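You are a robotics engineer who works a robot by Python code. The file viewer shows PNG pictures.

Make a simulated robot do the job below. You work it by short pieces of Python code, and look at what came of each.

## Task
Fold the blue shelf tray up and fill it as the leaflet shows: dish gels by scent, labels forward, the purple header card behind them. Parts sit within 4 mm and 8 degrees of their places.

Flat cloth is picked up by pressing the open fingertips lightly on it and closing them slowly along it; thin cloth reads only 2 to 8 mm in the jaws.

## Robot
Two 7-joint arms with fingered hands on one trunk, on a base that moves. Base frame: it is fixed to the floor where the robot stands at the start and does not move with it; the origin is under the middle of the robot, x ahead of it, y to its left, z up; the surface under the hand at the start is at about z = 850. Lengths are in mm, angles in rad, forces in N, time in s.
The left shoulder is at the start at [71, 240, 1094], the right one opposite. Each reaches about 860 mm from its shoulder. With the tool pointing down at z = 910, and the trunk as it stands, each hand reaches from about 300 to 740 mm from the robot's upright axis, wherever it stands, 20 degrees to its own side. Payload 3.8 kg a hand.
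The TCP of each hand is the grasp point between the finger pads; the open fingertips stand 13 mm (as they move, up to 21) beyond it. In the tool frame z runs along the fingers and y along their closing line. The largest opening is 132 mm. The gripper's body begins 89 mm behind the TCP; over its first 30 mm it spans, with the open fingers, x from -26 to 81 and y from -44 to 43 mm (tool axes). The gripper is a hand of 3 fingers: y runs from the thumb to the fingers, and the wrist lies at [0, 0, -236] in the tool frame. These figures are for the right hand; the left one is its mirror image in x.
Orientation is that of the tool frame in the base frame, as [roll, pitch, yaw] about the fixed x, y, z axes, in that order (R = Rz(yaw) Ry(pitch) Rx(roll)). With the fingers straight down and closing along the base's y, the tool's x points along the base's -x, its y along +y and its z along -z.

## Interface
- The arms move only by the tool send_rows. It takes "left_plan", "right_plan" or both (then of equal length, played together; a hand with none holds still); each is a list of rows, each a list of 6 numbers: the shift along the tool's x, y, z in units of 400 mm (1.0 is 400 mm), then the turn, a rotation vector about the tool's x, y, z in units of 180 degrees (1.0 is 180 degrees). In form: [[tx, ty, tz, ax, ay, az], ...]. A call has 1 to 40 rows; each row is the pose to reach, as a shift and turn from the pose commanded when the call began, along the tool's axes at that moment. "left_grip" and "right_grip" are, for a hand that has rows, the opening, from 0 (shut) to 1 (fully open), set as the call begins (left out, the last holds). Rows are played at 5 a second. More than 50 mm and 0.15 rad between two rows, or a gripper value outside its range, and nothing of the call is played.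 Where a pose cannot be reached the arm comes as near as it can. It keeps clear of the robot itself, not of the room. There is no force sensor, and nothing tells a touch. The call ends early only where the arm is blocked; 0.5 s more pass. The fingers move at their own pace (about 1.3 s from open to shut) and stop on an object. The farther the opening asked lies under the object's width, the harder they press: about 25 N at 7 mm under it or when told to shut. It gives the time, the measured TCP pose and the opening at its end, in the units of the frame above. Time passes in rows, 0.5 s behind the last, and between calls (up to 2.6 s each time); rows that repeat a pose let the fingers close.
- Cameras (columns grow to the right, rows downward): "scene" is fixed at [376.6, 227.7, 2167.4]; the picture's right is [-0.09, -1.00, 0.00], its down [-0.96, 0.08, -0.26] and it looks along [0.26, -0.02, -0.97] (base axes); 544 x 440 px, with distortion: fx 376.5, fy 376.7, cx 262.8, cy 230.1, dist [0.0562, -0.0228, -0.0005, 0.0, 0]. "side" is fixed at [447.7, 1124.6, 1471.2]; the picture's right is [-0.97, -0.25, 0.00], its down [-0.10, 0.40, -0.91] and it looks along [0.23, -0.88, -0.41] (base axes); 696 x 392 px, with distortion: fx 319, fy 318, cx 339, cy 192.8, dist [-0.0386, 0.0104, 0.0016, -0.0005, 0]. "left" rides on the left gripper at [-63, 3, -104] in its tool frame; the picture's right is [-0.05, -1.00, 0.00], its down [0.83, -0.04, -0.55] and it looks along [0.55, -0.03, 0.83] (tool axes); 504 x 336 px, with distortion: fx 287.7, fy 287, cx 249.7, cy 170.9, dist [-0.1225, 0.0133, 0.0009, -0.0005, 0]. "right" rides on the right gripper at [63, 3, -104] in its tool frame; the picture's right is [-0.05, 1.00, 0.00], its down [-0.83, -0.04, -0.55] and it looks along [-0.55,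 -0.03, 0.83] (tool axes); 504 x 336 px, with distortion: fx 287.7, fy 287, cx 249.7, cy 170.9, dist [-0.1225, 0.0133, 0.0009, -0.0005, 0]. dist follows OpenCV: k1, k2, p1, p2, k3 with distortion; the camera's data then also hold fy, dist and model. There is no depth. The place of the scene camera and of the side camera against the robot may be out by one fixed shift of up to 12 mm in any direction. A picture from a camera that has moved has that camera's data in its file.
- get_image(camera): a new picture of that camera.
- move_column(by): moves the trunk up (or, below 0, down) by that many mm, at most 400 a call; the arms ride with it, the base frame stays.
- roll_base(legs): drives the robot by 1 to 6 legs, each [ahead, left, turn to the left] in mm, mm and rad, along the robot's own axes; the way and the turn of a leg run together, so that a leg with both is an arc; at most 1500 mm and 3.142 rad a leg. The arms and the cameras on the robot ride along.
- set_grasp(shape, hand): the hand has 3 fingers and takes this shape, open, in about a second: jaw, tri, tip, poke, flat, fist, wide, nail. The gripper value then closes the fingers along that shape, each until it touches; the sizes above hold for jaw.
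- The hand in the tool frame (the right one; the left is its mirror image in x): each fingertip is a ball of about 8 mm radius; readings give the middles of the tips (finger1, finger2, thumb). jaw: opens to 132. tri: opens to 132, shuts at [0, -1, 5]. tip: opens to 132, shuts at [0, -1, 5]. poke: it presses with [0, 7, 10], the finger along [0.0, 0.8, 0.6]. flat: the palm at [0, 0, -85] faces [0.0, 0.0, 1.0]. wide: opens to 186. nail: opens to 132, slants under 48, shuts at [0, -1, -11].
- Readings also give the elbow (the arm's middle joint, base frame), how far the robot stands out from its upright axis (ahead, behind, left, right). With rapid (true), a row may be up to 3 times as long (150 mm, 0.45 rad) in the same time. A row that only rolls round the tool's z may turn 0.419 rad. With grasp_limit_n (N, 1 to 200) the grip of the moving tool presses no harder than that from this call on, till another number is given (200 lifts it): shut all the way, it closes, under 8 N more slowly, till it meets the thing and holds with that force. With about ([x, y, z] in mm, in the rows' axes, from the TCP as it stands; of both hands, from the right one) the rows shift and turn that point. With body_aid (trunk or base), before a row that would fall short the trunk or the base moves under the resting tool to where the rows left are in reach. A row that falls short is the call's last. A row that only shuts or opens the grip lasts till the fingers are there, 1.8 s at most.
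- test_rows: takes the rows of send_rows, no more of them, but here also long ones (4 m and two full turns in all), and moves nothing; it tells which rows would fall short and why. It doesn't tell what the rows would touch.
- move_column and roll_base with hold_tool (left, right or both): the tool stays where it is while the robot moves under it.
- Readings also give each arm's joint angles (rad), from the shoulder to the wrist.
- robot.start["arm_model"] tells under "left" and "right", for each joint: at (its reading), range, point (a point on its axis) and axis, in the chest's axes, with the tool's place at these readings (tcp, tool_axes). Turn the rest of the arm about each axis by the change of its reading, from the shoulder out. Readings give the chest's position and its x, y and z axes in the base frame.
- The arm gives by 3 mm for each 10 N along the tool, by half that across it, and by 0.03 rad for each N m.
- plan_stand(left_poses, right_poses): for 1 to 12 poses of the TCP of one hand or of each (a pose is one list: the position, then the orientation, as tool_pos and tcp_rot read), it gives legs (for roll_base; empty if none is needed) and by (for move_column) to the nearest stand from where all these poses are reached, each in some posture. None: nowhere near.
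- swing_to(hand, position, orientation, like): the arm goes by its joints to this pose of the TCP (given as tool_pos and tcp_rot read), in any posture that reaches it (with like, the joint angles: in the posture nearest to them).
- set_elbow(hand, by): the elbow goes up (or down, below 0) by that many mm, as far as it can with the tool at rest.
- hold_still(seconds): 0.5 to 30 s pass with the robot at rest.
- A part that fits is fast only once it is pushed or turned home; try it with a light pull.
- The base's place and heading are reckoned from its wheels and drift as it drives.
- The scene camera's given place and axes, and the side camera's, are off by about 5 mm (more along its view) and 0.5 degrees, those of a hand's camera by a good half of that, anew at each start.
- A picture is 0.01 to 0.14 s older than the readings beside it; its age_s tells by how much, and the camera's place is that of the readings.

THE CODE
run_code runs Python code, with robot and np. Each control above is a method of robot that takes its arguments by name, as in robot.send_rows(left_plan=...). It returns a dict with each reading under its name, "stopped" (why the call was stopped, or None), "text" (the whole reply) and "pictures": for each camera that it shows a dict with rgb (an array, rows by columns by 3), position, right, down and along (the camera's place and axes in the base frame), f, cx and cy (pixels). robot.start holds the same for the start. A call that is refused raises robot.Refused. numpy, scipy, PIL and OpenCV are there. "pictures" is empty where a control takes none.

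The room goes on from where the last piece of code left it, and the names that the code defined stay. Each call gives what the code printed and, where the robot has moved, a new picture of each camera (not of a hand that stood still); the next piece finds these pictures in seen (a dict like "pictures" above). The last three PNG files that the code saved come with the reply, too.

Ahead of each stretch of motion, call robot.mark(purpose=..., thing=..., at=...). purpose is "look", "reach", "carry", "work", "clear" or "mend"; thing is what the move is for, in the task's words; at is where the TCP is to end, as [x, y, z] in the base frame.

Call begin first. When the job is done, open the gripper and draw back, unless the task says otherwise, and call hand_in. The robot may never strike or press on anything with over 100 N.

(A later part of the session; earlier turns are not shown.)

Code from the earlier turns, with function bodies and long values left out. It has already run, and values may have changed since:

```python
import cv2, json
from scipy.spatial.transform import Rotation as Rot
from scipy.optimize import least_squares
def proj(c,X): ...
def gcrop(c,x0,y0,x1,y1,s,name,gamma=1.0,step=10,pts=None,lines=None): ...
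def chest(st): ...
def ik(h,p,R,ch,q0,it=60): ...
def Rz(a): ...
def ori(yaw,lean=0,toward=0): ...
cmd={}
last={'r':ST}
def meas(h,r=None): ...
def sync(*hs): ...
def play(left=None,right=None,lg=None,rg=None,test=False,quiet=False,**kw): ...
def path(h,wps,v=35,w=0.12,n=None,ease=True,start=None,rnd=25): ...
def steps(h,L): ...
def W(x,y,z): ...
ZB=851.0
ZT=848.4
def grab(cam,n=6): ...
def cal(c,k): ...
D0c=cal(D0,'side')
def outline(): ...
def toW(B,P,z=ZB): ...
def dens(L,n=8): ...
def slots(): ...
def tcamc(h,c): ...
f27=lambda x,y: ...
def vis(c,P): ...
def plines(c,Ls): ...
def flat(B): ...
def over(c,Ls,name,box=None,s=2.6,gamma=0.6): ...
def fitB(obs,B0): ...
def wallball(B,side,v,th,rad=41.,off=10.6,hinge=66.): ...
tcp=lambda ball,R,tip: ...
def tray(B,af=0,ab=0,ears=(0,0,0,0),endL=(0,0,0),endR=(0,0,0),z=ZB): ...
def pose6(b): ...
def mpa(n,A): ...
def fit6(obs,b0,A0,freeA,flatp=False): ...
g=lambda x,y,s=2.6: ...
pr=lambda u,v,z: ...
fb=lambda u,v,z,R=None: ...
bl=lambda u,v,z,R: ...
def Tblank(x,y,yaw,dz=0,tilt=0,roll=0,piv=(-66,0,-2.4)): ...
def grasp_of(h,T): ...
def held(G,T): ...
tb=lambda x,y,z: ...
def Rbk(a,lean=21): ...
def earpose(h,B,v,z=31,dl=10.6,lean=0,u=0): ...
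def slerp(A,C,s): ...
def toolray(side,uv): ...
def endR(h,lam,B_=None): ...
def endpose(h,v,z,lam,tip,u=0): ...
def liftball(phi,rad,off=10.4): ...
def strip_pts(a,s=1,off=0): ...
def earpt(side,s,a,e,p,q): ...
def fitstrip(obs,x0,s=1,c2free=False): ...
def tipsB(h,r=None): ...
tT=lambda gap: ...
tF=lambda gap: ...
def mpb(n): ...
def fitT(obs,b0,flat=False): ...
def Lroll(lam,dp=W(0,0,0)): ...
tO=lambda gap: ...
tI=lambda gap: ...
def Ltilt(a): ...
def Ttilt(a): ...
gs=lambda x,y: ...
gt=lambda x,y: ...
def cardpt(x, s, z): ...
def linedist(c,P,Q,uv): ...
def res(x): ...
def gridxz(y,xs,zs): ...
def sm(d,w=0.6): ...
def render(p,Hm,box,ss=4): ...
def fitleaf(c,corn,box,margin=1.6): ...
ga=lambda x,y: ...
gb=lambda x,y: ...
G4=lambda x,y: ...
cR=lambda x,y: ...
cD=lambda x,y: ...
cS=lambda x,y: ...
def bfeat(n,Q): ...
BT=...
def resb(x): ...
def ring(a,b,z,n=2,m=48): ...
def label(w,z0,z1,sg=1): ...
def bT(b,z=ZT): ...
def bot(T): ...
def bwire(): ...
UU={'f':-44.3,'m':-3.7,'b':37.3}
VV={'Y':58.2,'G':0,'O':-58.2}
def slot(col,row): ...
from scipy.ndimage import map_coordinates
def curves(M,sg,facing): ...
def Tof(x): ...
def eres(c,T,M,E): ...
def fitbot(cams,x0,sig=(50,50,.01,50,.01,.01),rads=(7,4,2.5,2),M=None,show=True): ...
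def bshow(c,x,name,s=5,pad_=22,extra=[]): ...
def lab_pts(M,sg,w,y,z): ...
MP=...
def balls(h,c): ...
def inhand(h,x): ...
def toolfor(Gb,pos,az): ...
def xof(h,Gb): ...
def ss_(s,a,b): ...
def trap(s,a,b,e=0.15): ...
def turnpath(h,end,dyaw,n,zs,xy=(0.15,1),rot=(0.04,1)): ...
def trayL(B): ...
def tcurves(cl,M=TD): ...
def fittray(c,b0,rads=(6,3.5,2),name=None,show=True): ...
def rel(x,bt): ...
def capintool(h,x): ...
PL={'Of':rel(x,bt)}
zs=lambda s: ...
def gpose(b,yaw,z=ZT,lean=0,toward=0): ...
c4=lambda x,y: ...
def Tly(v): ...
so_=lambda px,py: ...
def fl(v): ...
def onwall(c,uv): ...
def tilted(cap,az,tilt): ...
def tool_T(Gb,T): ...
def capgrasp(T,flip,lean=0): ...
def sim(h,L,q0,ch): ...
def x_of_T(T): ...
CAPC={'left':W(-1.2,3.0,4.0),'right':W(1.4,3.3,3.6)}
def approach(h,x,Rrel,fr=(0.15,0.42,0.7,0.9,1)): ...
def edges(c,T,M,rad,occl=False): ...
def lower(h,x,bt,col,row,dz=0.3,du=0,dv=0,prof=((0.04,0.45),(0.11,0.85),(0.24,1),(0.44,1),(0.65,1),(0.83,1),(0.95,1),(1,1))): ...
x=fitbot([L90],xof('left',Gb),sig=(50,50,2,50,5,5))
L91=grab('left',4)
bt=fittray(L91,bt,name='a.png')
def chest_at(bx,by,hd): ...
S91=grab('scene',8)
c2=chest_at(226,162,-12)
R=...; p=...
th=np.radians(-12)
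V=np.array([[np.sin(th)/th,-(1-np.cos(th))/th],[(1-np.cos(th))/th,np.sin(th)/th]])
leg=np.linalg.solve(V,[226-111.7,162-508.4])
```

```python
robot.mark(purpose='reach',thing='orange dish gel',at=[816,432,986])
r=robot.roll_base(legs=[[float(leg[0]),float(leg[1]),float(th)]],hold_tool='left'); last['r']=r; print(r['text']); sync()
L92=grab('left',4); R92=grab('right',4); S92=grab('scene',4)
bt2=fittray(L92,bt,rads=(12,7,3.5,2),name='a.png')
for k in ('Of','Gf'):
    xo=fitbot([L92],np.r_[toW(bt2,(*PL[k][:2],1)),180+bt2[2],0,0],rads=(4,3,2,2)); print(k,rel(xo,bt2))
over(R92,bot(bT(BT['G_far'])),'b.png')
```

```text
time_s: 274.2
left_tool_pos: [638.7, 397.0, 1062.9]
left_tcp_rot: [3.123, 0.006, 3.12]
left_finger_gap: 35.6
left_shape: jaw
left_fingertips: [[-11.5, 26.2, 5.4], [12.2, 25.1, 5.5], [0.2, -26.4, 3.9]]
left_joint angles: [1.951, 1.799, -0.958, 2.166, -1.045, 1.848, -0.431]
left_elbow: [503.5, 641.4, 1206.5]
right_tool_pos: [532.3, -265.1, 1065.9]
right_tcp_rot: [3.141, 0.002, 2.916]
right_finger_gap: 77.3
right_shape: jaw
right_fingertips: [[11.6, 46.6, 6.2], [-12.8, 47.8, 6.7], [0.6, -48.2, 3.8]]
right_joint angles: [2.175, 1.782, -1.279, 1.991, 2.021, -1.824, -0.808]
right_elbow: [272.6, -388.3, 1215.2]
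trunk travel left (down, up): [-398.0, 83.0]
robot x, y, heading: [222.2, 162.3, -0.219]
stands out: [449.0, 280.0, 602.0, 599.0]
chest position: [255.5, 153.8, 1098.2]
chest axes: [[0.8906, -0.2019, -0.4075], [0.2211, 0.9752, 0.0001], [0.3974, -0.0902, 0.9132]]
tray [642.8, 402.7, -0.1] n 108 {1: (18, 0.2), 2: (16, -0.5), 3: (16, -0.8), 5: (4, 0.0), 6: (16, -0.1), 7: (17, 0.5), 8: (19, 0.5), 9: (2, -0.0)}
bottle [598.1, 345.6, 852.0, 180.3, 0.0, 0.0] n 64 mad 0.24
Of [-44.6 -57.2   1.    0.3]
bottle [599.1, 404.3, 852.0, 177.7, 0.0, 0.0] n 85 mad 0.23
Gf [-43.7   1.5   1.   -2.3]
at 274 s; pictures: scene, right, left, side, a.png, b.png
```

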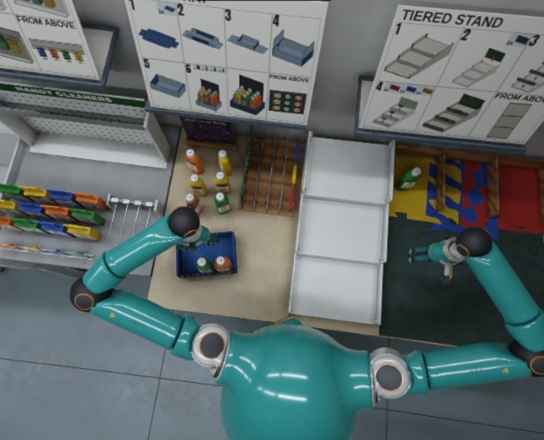

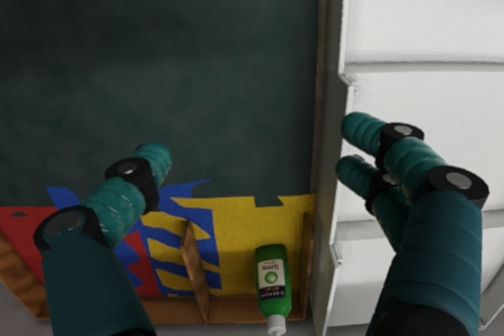

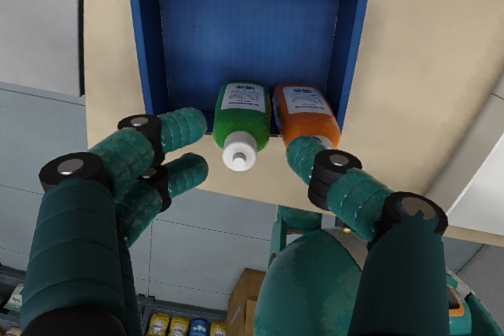

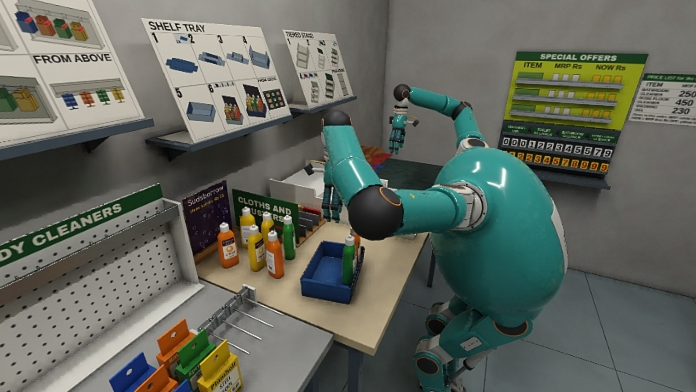

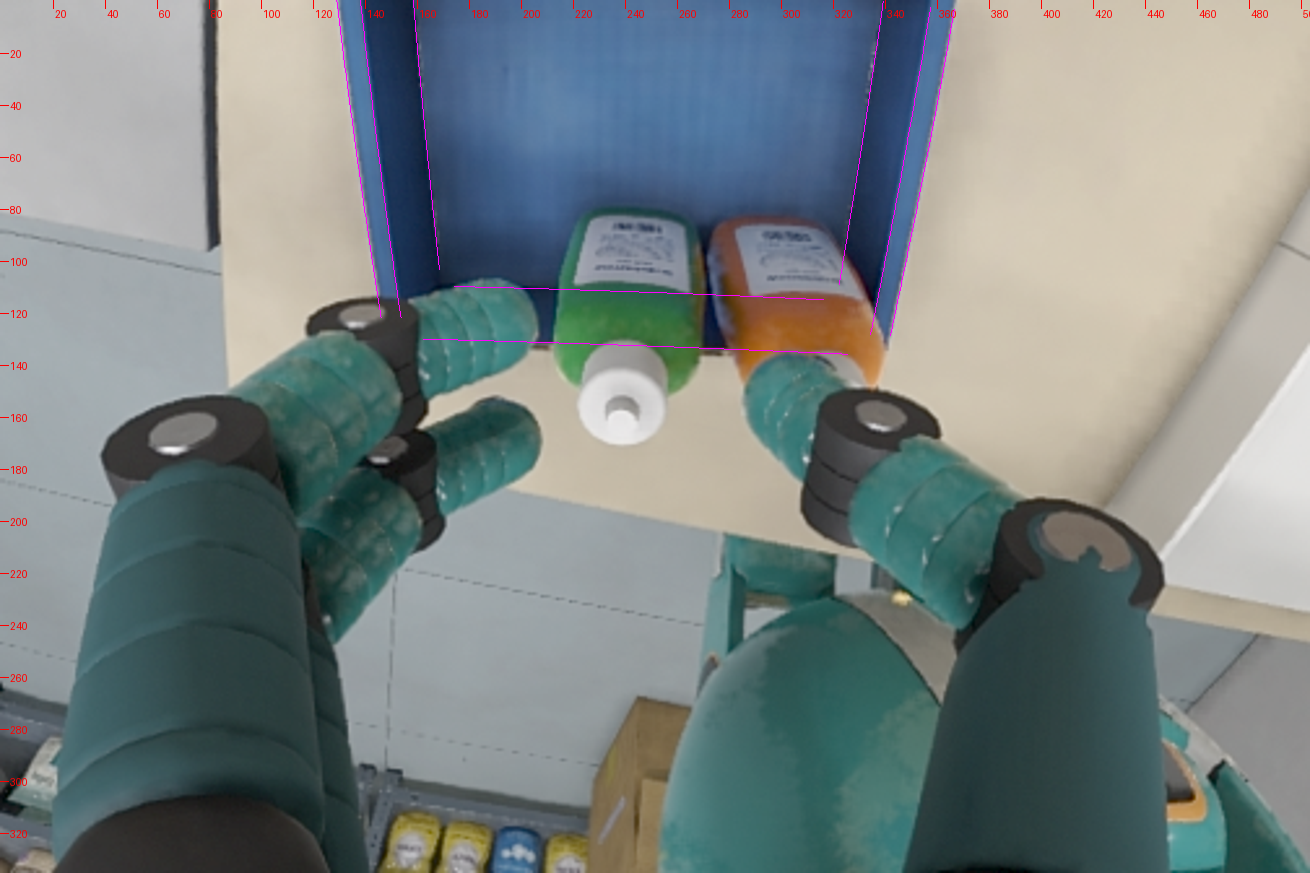

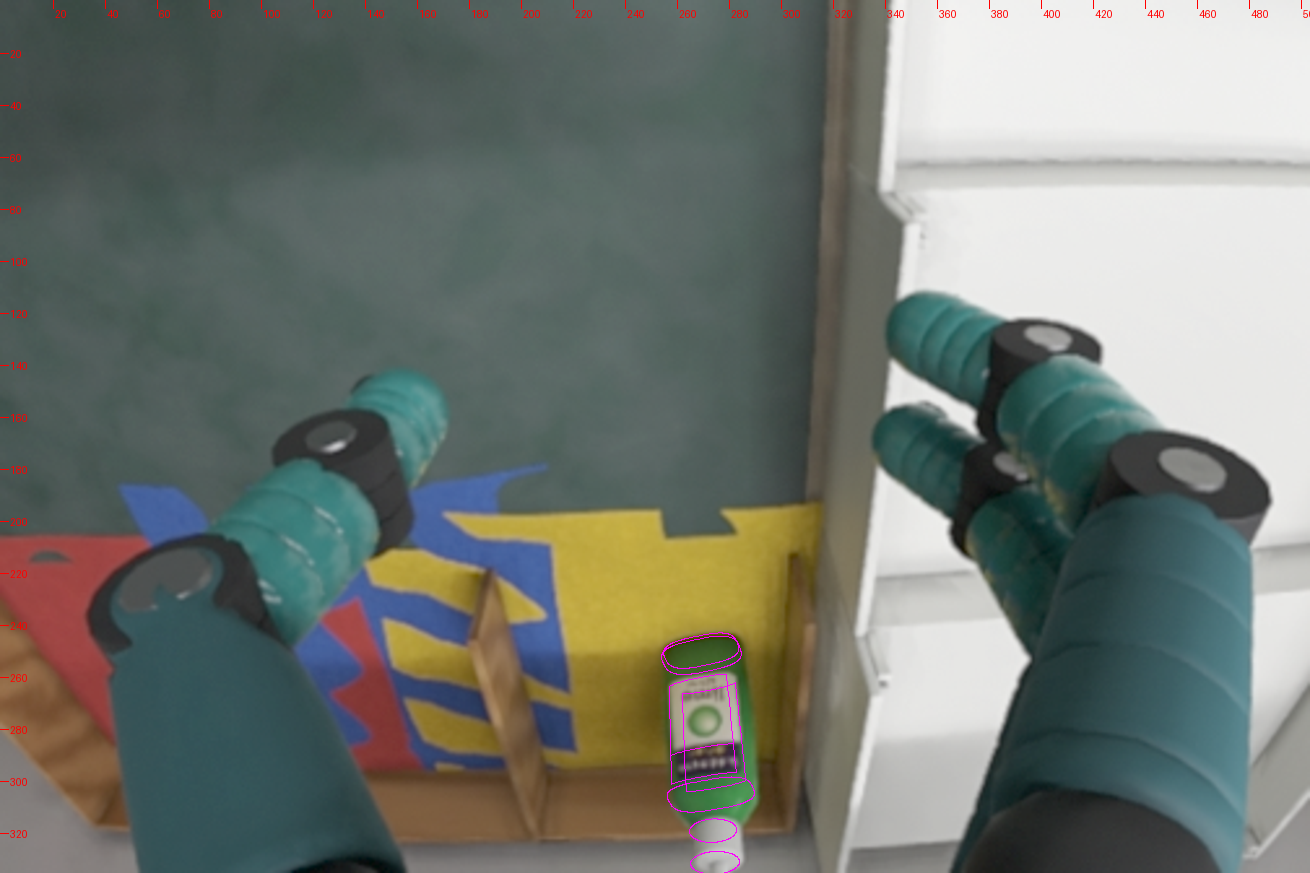

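```python
OFF=W(-1.7,1.4,0); bt=bt2.copy()
def xB(n): b=BT[n]; return np.array([b[0]+OFF[0],b[1]+OFF[1],ZT,b[2],0,0])
def pregrasp(x,Rrel,up=42):
    T=Tof(x); R=T[1]@Rrel; return (T[0]+T[1]@W(0,0,133.5+up)-R@W(0,3,4),R)
x=xB('O_mid'); Rrel=ori(180); pre=pregrasp(x,Rrel)
robot.mark(purpose='reach',thing='orange dish gel',at=pregrasp(x,Rrel,0)[0].tolist())
Lp=path('left',[(pre[0]+W(-25,-5,22),slerp(cmd['left'][1],pre[1],0.9)),pre],v=30,w=0.125)
print(len(Lp),steps('left',Lp))
r=play(left=Lp,lg=56/132)
L93=grab('left',4); x=fitbot([L93],x); print(capintool('left',x)); xt=fitbot([L93],x,sig=(50,50,.01,50,5,5))
over(L93,bot(Tof(x))+bot(Tof(xB('Y_l')))+bot(Tof(xB('G_mid'))),'a.png')
```

```text
11 (np.float64(22.223141729993074), 0.12347565563524569)
t 276.8 stopped None
  left [ 817.   434.5 1027.4] err [-0.5  2.5 -0.5] rot [-0.1  0.3  0.2] gap 56.1 q [1.88, 1.52, -1.11, 1.5, -1.36, 1.83, 0.19] elb [578.7, 592.3, 1182.8]
bottle [813.2, 432.7, 848.4, 242.4, -0.0, 0.0] n 85 mad 0.23
[ 3.2  2.3 45.5]
bottle [812.7, 432.6, 848.4, 241.8, -0.1, 0.3] n 85 mad 0.02
at 277 s; pictures: scene, left, side, a.png
```

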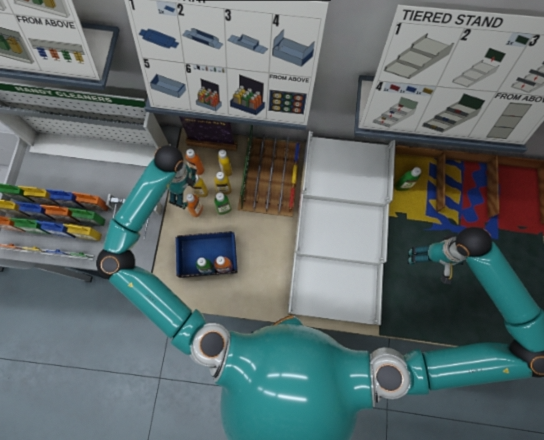

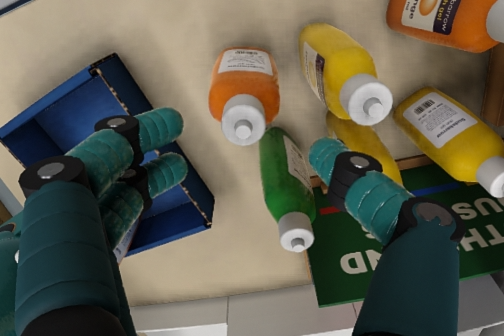

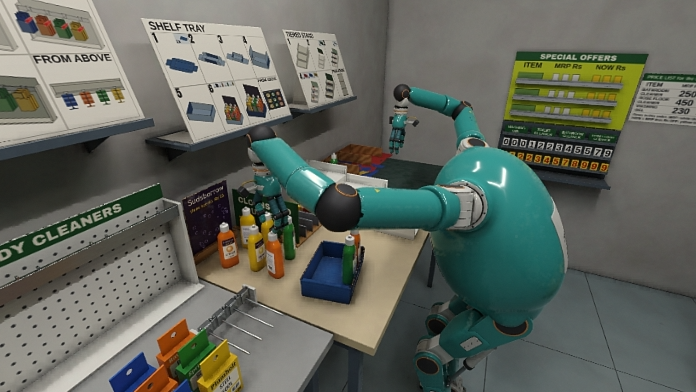

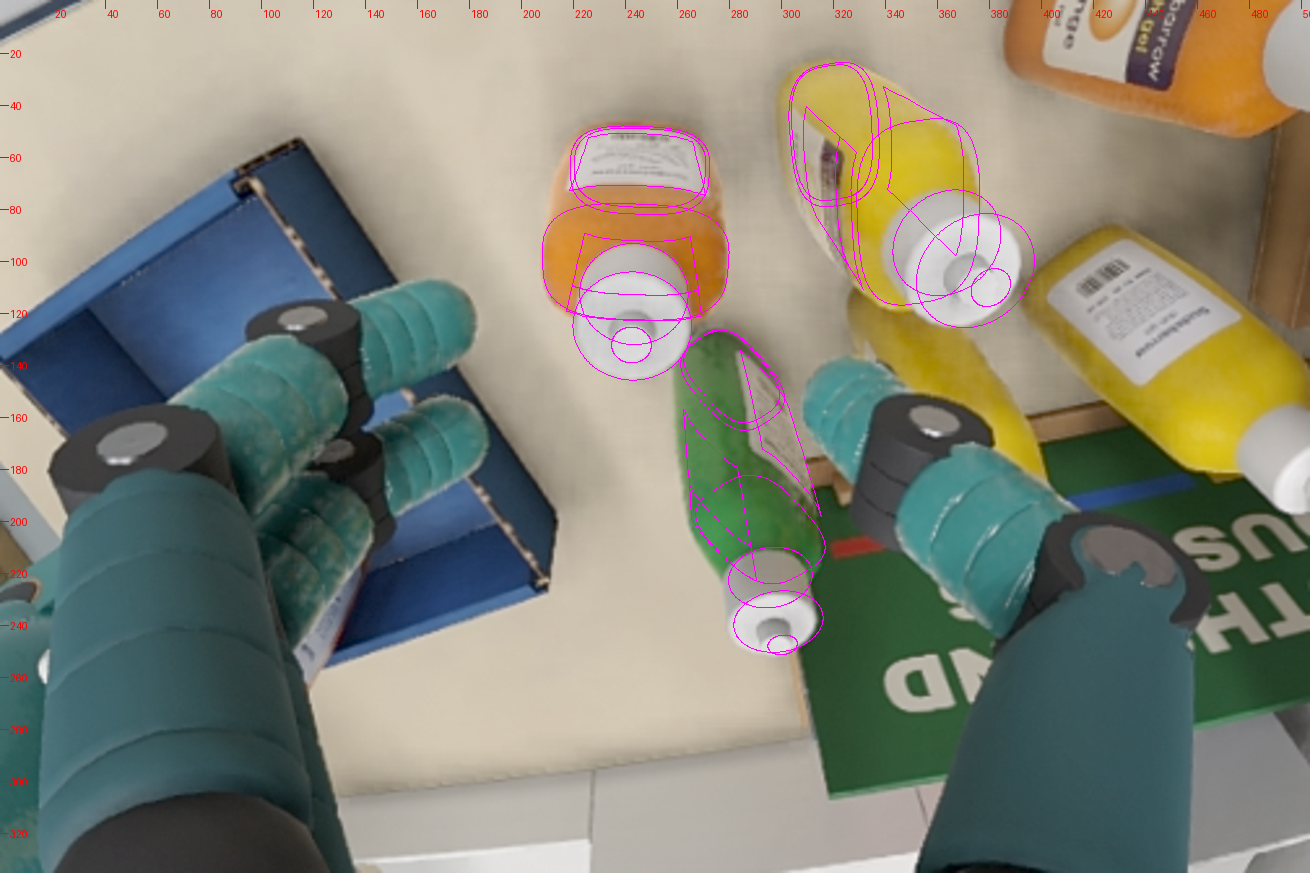

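```python
XB={}
for n_ in ('Y_l','G_mid','Y_back'):
    XB[n_]=fitbot([L93],xB(n_)+[-1.6,-0.5,0,0,0,0],rads=(5,3,2,2))
CAPC['left']=W(-2.0,3.0,3.5)
def approach(h,x,Rrel,fr=(0.12,0.36,0.62,0.85,1),keep=0.5):
    T=Tof(x); Rd=T[1]@Rrel; pd=T[0]+T[1]@W(0,0,133.5)-Rd@CAPC[h]; pm,Rm=meas(h); pc,Rc_=cmd[h]
    d=pd-(pc+keep*(pm-pc)); Re=Rd@Rm.T@Rc_; ax=-T[1][:,2]; da=ax*(d@ax); dl=d-da
    print('sideways',np.round(dl,1),'along %.1f'%(d@ax),'turn',np.round(np.degrees(Rot.from_matrix(Re@Rc_.T).as_rotvec()),1))
    return [(pc+dl*min(1,0.6+0.4*i)+da*f_,slerp(Rc_,Re,min(1,0.5+0.5*i))) for i,f_ in enumerate(fr)]
r=play(left=approach('left',x,Rrel),lg=48/132)
L94=grab('left',4); x=fitbot([L94],x); print(capintool('left',x)); bshow(L94,x,'a.png',pad_=70,s=4)
```

```text
bottle [880.5, 415.1, 848.4, 168.4, -0.0, 0.0] n 100 mad 0.26
bottle [808.5, 334.7, 848.4, 195.6, 0.0, 0.0] n 101 mad 0.25
bottle [960.5, 318.1, 848.4, 287.0, 0.0, 0.0] n 86 mad 0.19
sideways [-2.3 -3.6  0. ] along 42.3 turn [ 0.1 -0.3  0.8]
t 278.0 stopped None
  left [814.3 429.2 986.1] err [-0.9  0.9  0.5] rot [-0.1  0.  -0.1] gap 48.1 q [1.79, 1.54, -1.13, 1.58, -1.38, 1.72, 0.23] elb [576.5, 602.2, 1170.2]
bottle [814.2, 433.5, 848.4, 241.7, 0.0, 0.0] n 85 mad 0.23
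[-3.8  2.1  4.2]
at 278 s; pictures: scene, left, side, a.png
```

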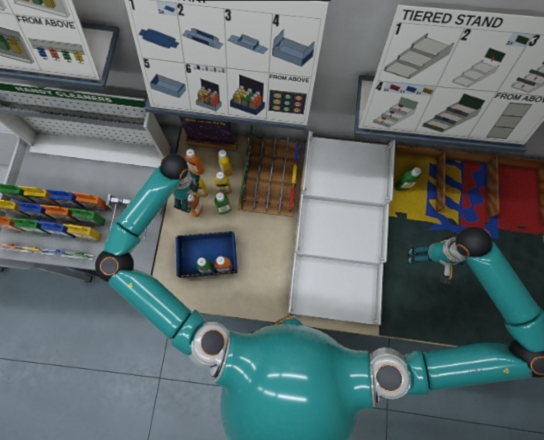

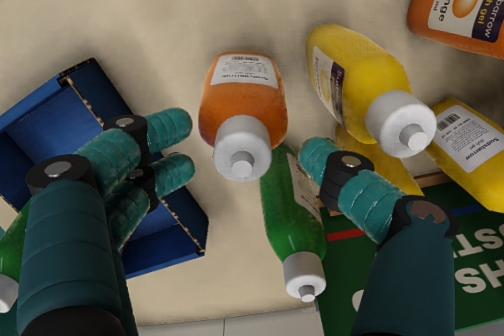

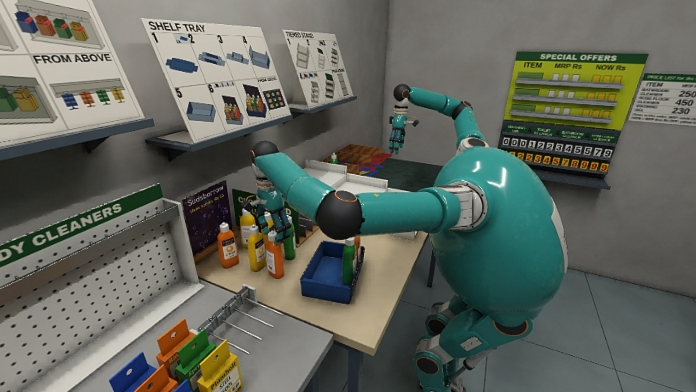

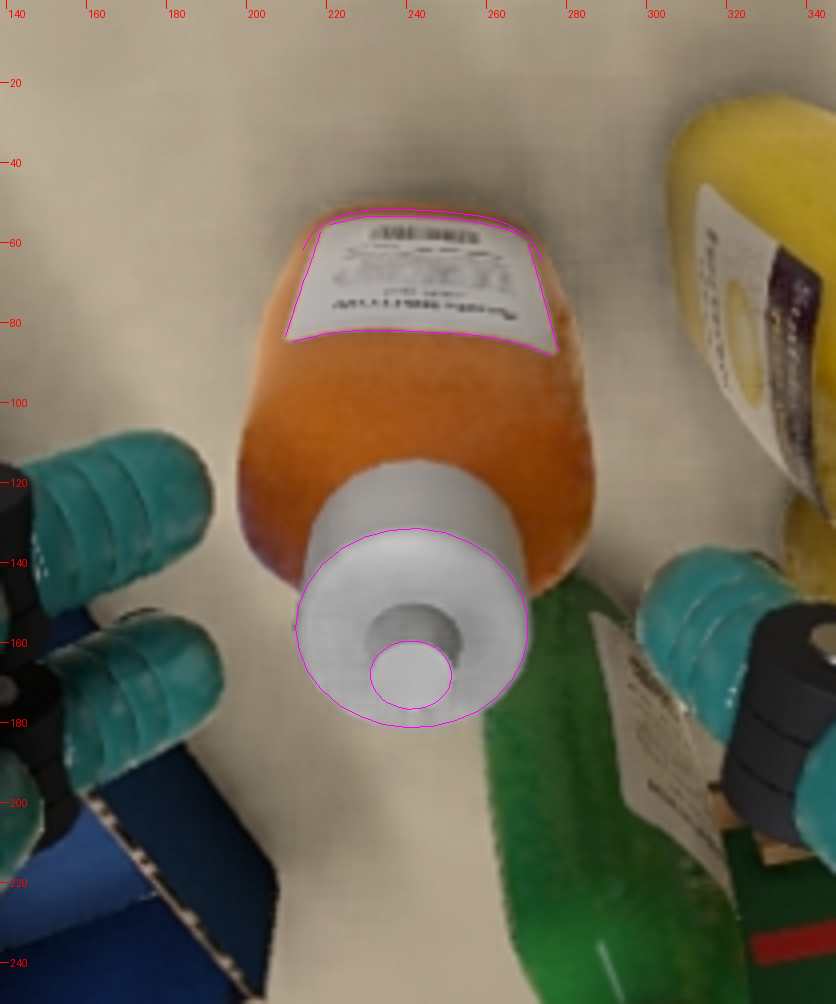

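```python
def close(h,x,n_=20):
    r=play(**{h:[cmd[h]]*2,h[0]+'g':0},grasp_limit_n=n_,quiet=True); c=grab(h,4)
    x2=fitbot([c],x,sig=(50,50,.3,50,5,5)); print('gap',r[h+'_finger_gap'],'cap',capintool(h,x2)); return x2,c
def over_slot(h,Gb,col,row,du,dv,dz=66): return toolfor(Gb,toW(bt,(UU[row]+du,VV[col]+dv,dz)),180+bt[2])
def look(h,Gb,name='a.png',others=()):
    global bt
    c=grab(h,4); x=fitbot([c],xof(h,Gb),sig=(50,50,.7,50,5,5)); bt=fittray(c,bt); print('in tray',rel(x,bt))
    Ls=[toW(bt,L) for L in tcurves(Rz(-bt[2])@(c['position']-W(bt[0],bt[1],ZB)))]
    T=Tof(x); sg,fa,_=edges(c,T,MP,2); Ls+=[T[0]+C@T[1].T for C in curves(MP,sg,fa)]
    for k in PL: Ls.append(toW(bt,(*PL[k][:2],1))+ring(12.1,12.1,141.7))
    over(c,Ls,name); return x,c
x,L95=close('left',x); assert 14<last['r']['left_finger_gap']<20
Gb=inhand('left',x); end=over_slot('left',Gb,'O','m',9,6); z0=cmd['left'][0][2]
robot.mark(purpose='carry',thing='orange dish gel',at=over_slot('left',Gb,'O','m',0,0,0)[0].tolist())
Lp=turnpath('left',end,180-x[3],15,lambda s:z0+(end[0][2]-z0)*ss_(s,0,0.4),xy=(0.12,1),rot=(0.1,0.8))
print(steps('left',Lp),[np.round(p[0]).tolist() for p in Lp])
assert steps('left',Lp)[1]<0.15
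r=play(left=Lp)
x,L96=look('left',Gb)
```

```text
bottle [814.8, 433.2, 848.6, 241.8, -0.2, 0.1] n 85 mad 0.05
gap 16.3 cap [-4.4  1.7  4. ]
(np.float64(21.429376134900387), 0.12111327401315944) [[815.0, 428.0, 991.0], [815.0, 428.0, 1004.0], [811.0, 426.0, 1020.0], [802.0, 422.0, 1037.0], [790.0, 417.0, 1049.0], [774.0, 409.0, 1055.0], [756.0, 401.0, 1055.0], [737.0, 392.0, 1055.0], [718.0, 383.0, 1055.0], [699.0, 374.0, 1055.0], [681.0, 366.0, 1055.0], [666.0, 359.0, 1055.0], [654.0, 354.0, 1055.0], [646.0, 350.0, 1055.0], [644.0, 349.0, 1055.0]]
t 283.6 stopped None
  left [ 644.3  350.  1055.9] err [0.6 1.1 1.4] rot [0.1 0.1 0.2] gap 16.3 q [1.94, 1.64, -0.94, 2.16, -1.07, 1.83, -0.26] elb [545.3, 619.9, 1202.3]
bottle [646.7, 349.6, 918.9, -180.3, -1.1, 1.0] n 85 mad 0.18
tray [640.6, 402.6, 0.1] n 106 {0: (19, 0.4), 1: (19, -0.4), 2: (19, -0.7), 4: (6, -0.1), 5: (10, 0.2), 6: (13, 0.2), 7: (17, 0.4), 8: (3, 0.1)}
in tray [  6.1 -53.   67.9  -0.3]
at 284 s; pictures: scene, left, side, a.png
```

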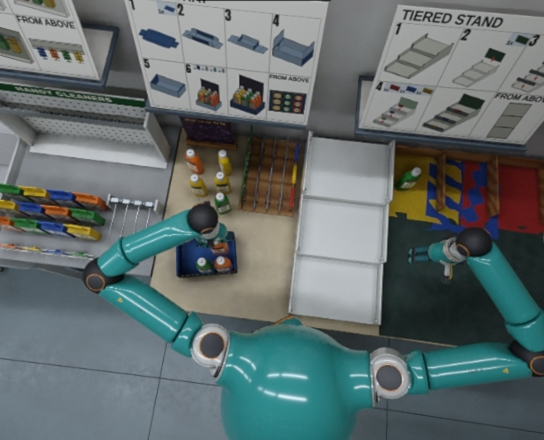

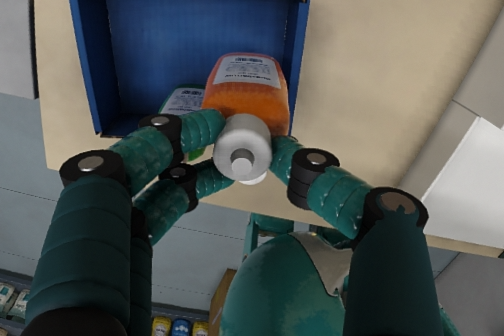

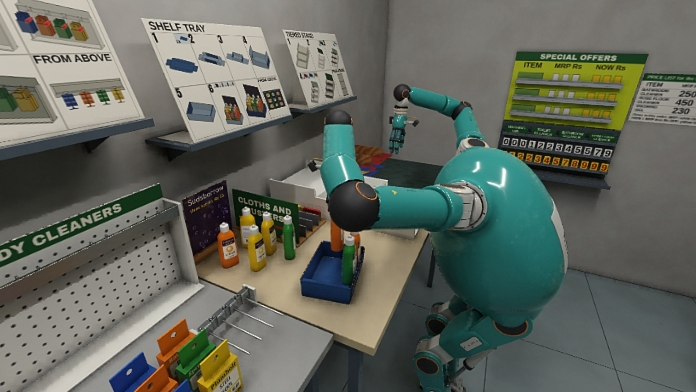

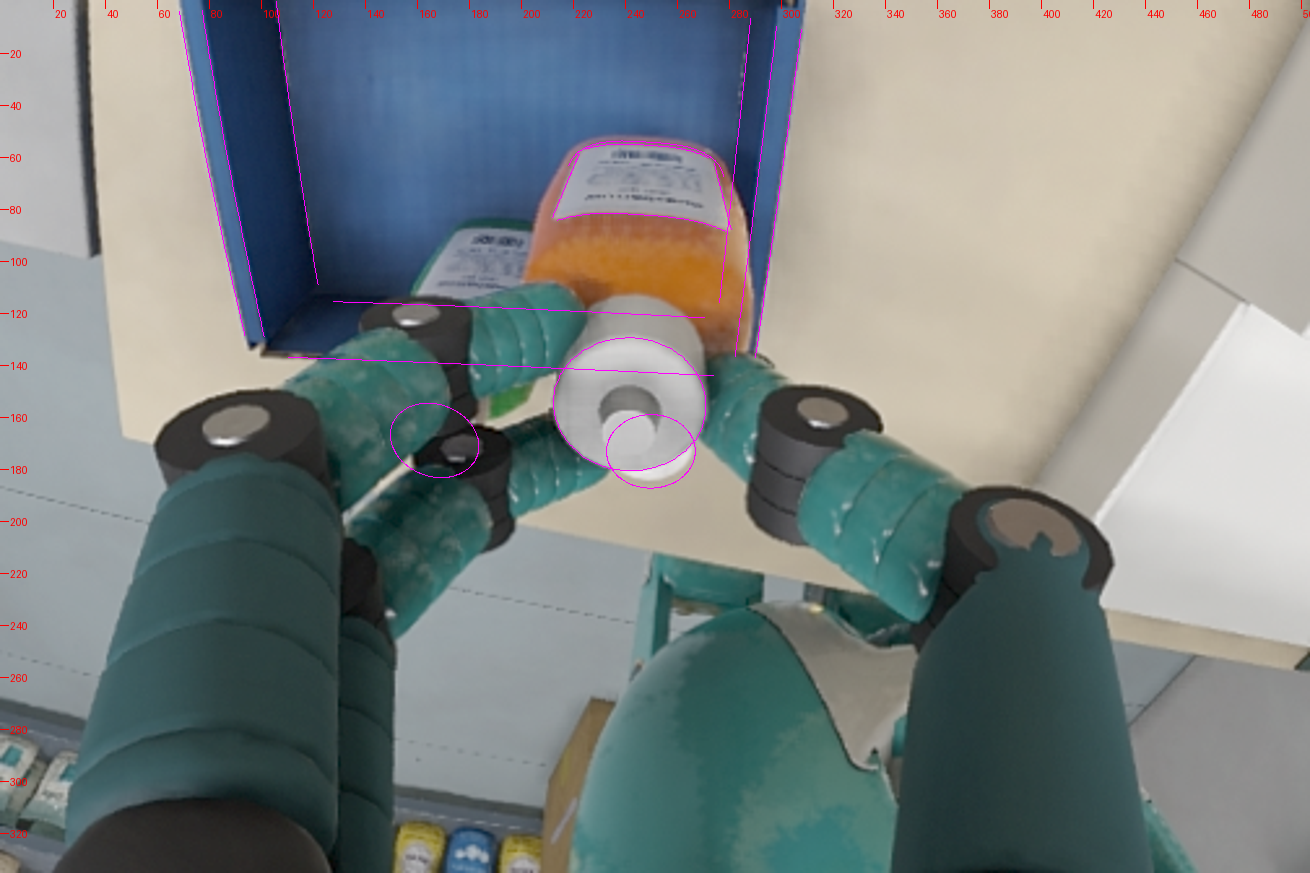

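```python
PROF=((0.04,0.45),(0.12,0.85),(0.27,1),(0.5,1),(0.73,1),(0.91,1),(1,1))
Lp,Gb=lower('left',x,bt,'O','m',dz=7,du=0.7,prof=PROF)
r=play(left=Lp)
x,L97=look('left',Gb)
```

```text
shift [-11.5  -8.  -61. ] turn [ 1.1 -1.   0.3]
t 285.4 stopped None
  left [631.3 339.7 993.5] err [-0.9 -1.2 -0. ] rot [-0.2  0.2  0.1] gap 16.1 q [1.82, 1.66, -0.97, 2.32, -1.18, 1.68, -0.19] elb [541.6, 622.1, 1189.8]
bottle [635.7, 343.7, 856.8, 179.5, -0.3, 0.3] n 85 mad 0.02
tray [643.3, 402.7, -0.2] n 98 {1: (17, 0.8), 2: (18, -0.2), 3: (18, -1.0), 5: (5, -0.2), 6: (9, 0.0), 7: (11, 0.5), 8: (16, 0.0), 9: (4, 0.1)}
in tray [ -7.3 -59.    5.8  -0.3]
at 285 s; pictures: scene, left, side, a.png
```

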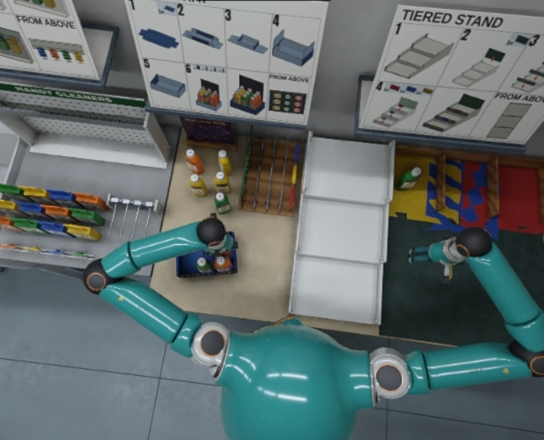

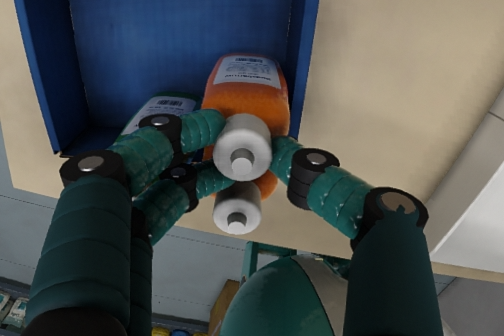

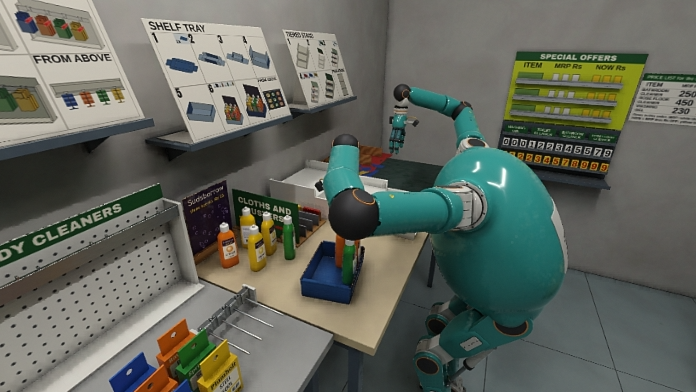

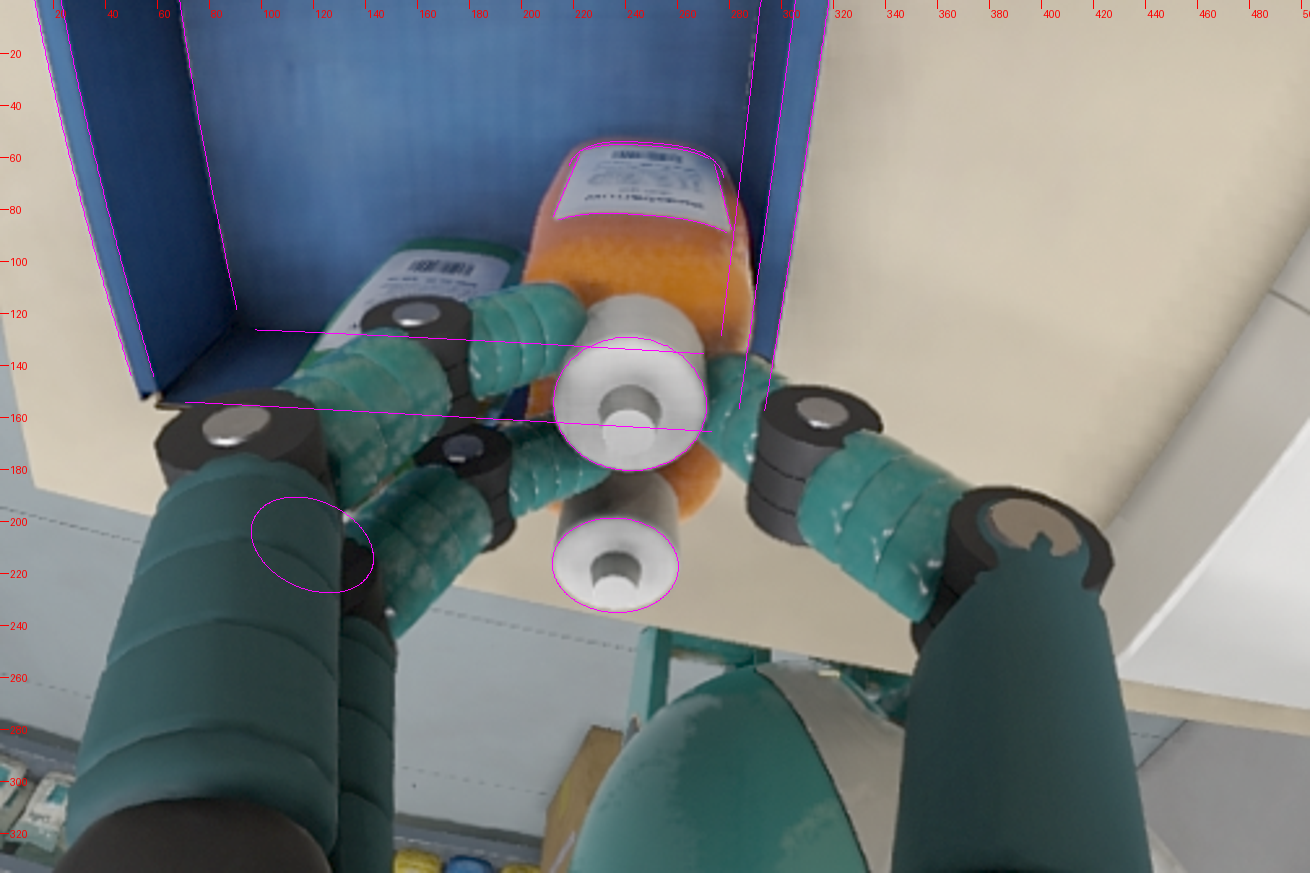

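```python
def capfit(c,P,rads=(6,3,2),hide=None,zc=None):
    """xy of a standing bottle's cap from its top ring alone; None if too little is seen"""
    img=cv2.GaussianBlur(c['rgb'].astype('f4'),(0,0),0.7); P=np.array(P,float); RG=ring(12.1,12.1,141.7,2,40)[:-1]
    for rad in rads:
        uv=proj(c,P+RG); cen=uv.mean(0); tg=np.roll(uv,-1,0)-np.roll(uv,1,0); nn=np.c_[-tg[:,1],tg[:,0]]; nn/=np.linalg.norm(nn,axis=1)[:,None]; nn*=np.sign(((uv-cen)*nn).sum(1))[:,None]
        ts=np.arange(-rad,rad+.01,.25); o=[]
        for i in range(len(RG)):
            if not(4<uv[i,0]<499 and 4<uv[i,1]<331): continue
            if hide is not None and cv2.pointPolygonTest(hide,tuple(map(float,uv[i])),True)>-rad-1: continue
            p=uv[i]+ts[:,None]*nn[i]; v=np.stack([map_coordinates(img[...,j],[p[:,1],p[:,0]],order=1) for j in range(3)],1)
            if v[0].min()<110 or np.ptp(v[0])>28: continue
            if ((v[:,1]>v[:,0]*1.3)&(v[:,2]>v[:,0]*1.25)&(v[:,2]>.85*v[:,1])).any() or v.max(1).min()<45: continue
            gm=np.linalg.norm(np.gradient(v,axis=0),axis=1)*4*np.exp(-.5*(ts/rad/1.1)**2); j=gm.argmax()
            if gm[j]<7 or j in(0,len(ts)-1): continue
            o.append((i,p[j],nn[i]))
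        if len(o)<10: return None
        s=least_squares(lambda d:[(proj(c,P+W(d[0],d[1],0)+RG[i])-p)@n for i,p,n in o],[0,0],loss='soft_l1',f_scale=.6); P=P+W(*s.x,0)
    return P,len(o),np.median(abs(s.fun))
def caps_seen(c,b,x=None):
    hide=None
    if x is not None:
        T=Tof(x); hide=cv2.convexHull(proj(c,T[0]+np.vstack([ring(12.5,12.5,141.7),ring(12.5,12.5,124)])@T[1].T).astype('f4'))
    for k in PL:
        P=toW(b,(*PL[k][:2],1))
        if (P-c['position'])@c['along']<20: continue
        f_=capfit(c,P,hide=hide)
        if f_ and f_[2]<0.6: print('  cap',k,'off',np.round((Rz(-b[2])@(f_[0]-P))[:2],1),'n',f_[1],'mad %.2f'%f_[2])
caps_seen(L96,(640.6,402.6,0.1),None); caps_seen(L97,bt,x); caps_seen(L92,bt2)
Lp,Gb=lower('left',x,bt,'O','m',dz=0.3,du=0.5,dv=0.2,prof=((0.15,0.8),(0.6,1),(1,1)))
r=play(left=Lp)
x,L98=look('left',Gb); caps_seen(L98,bt,x)
```

```text
cap Of off [2.6 0.9] n 32 mad 0.36
  cap Of off [ 0.6 -0.1] n 32 mad 0.37
  cap Gf off [ 0.7 -0.2] n 40 mad 0.26
shift [ 3.4  0.3 -5.5] turn [ 0.3 -0.3  0.3]
t 286.3 stopped None
  left [635.  343.2 988.4] err [-0.6  2.   0.4] rot [0.  0.  0.2] gap 16.1 q [1.81, 1.65, -0.98, 2.32, -1.2, 1.68, -0.18] elb [543.8, 624.0, 1185.9]
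bottle [640.2, 344.5, 852.4, 180.3, 0.2, -0.3] n 85 mad 0.09
tray [643.4, 401.9, -0.3] n 99 {1: (18, 1.0), 2: (18, 0.2), 3: (18, -0.5), 5: (5, -0.1), 6: (10, 0.0), 7: (12, 0.0), 8: (15, -0.5), 9: (3, 0.6)}
in tray [ -2.8 -57.4   1.4   0.6]
  cap Of off [-0.5 -0.5] n 37 mad 0.28
at 286 s; pictures: scene, left, side, a.png
```

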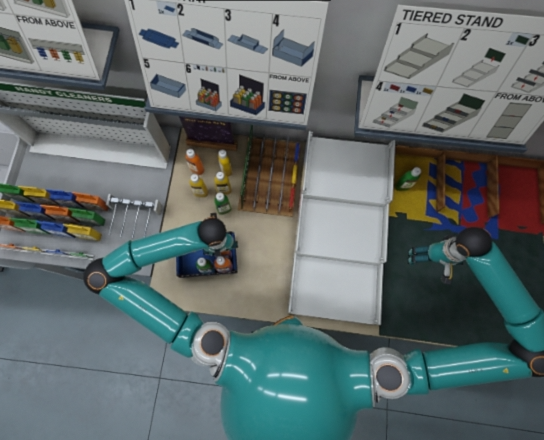

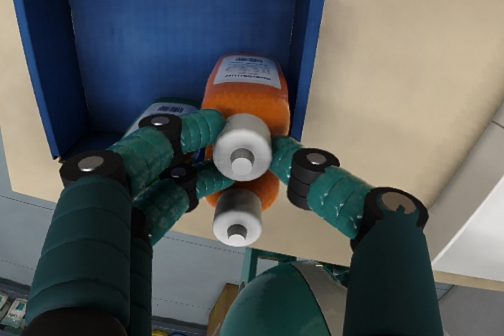

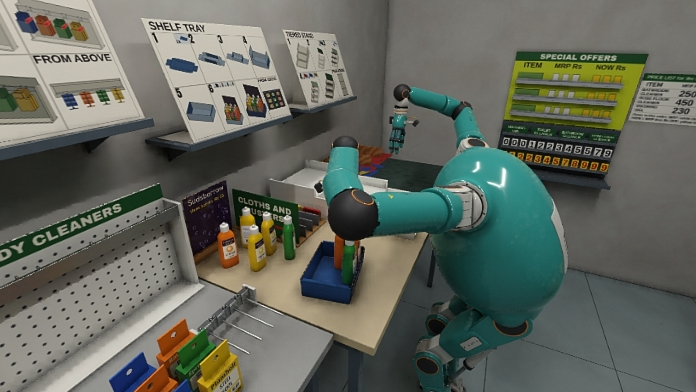

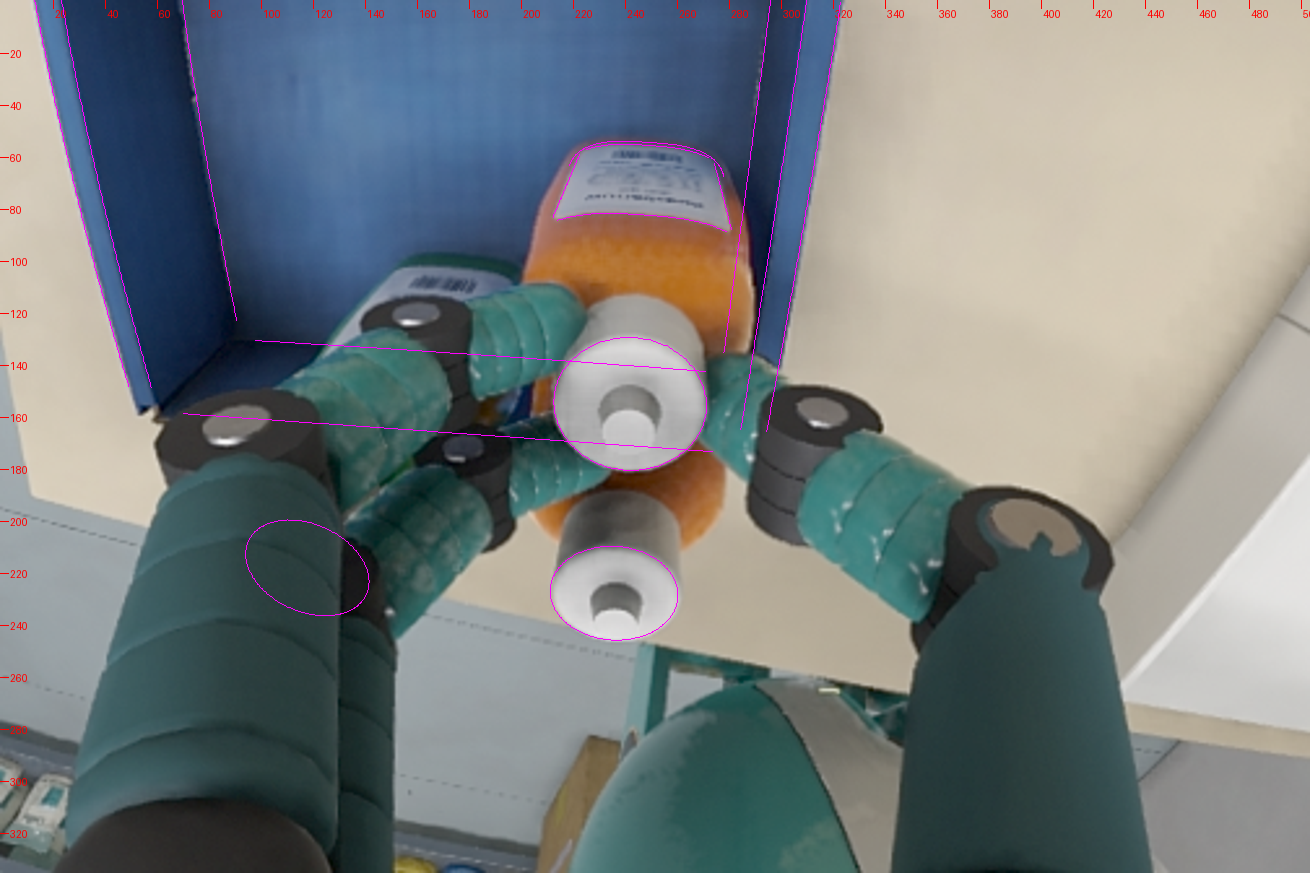

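```python
PL['Om']=rel(x,bt)
def release_and_go(h,thing,nxt,pre,grasp,via=None,gap=35,n=None,v=32):
    p,R=cmd[h]
    robot.mark(purpose='clear',thing=thing,at=(p+W(0,0,45)).tolist())
    play(**{h:[(p,R)],h[0]+'g':gap/132},quiet=True)
    up=[(p+W(0,0,z_),R) for z_ in (5,16,33)]
    wps=[(p+W(0,0,62),R)]+(via or [(pre[0]+W(-22,0,20),slerp(R,pre[1],0.92))])+[pre]
    L=up+path(h,wps,start=up[-1],v=v,w=0.125,rnd=22,n=n)
    print(len(L),steps(h,L)); robot.mark(purpose='reach',thing=nxt,at=np.round(grasp,1).tolist())
    return play(**{h:L})
x=XB['Y_l'].copy(); Rrel=ori(180); pre=pregrasp(x,Rrel)
r=release_and_go('left','orange dish gel','yellow dish gel',pre,pregrasp(x,Rrel,0)[0])
L99=grab('left',4); x=fitbot([L99],x); print(capintool('left',x)); xt=fitbot([L99],x,sig=(50,50,.01,50,5,5))
over(L99,bot(Tof(x))+bot(Tof(xB('Y_r')))+bot(Tof(XB['G_mid'])),'a.png')
```

```text
15 (np.float64(28.91266072790917), 0.025053506138416642)
t 290.9 stopped None
  left [ 879.4  412.  1026.9] err [-0.5 -0.2 -1. ] rot [-0.2 -0.1  0.2] gap 35.6 q [1.97, 1.3, -1.17, 1.17, -1.46, 1.85, -1.21] elb [621.6, 538.2, 1176.2]
bottle [883.1, 416.4, 848.4, 167.7, 0.0, 0.0] n 85 mad 0.25
[-2.6  5.2 45. ]
bottle [882.9, 416.7, 848.4, 167.5, 0.1, 0.1] n 85 mad 0.24
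at 291 s; pictures: scene, left, side, a.png
```

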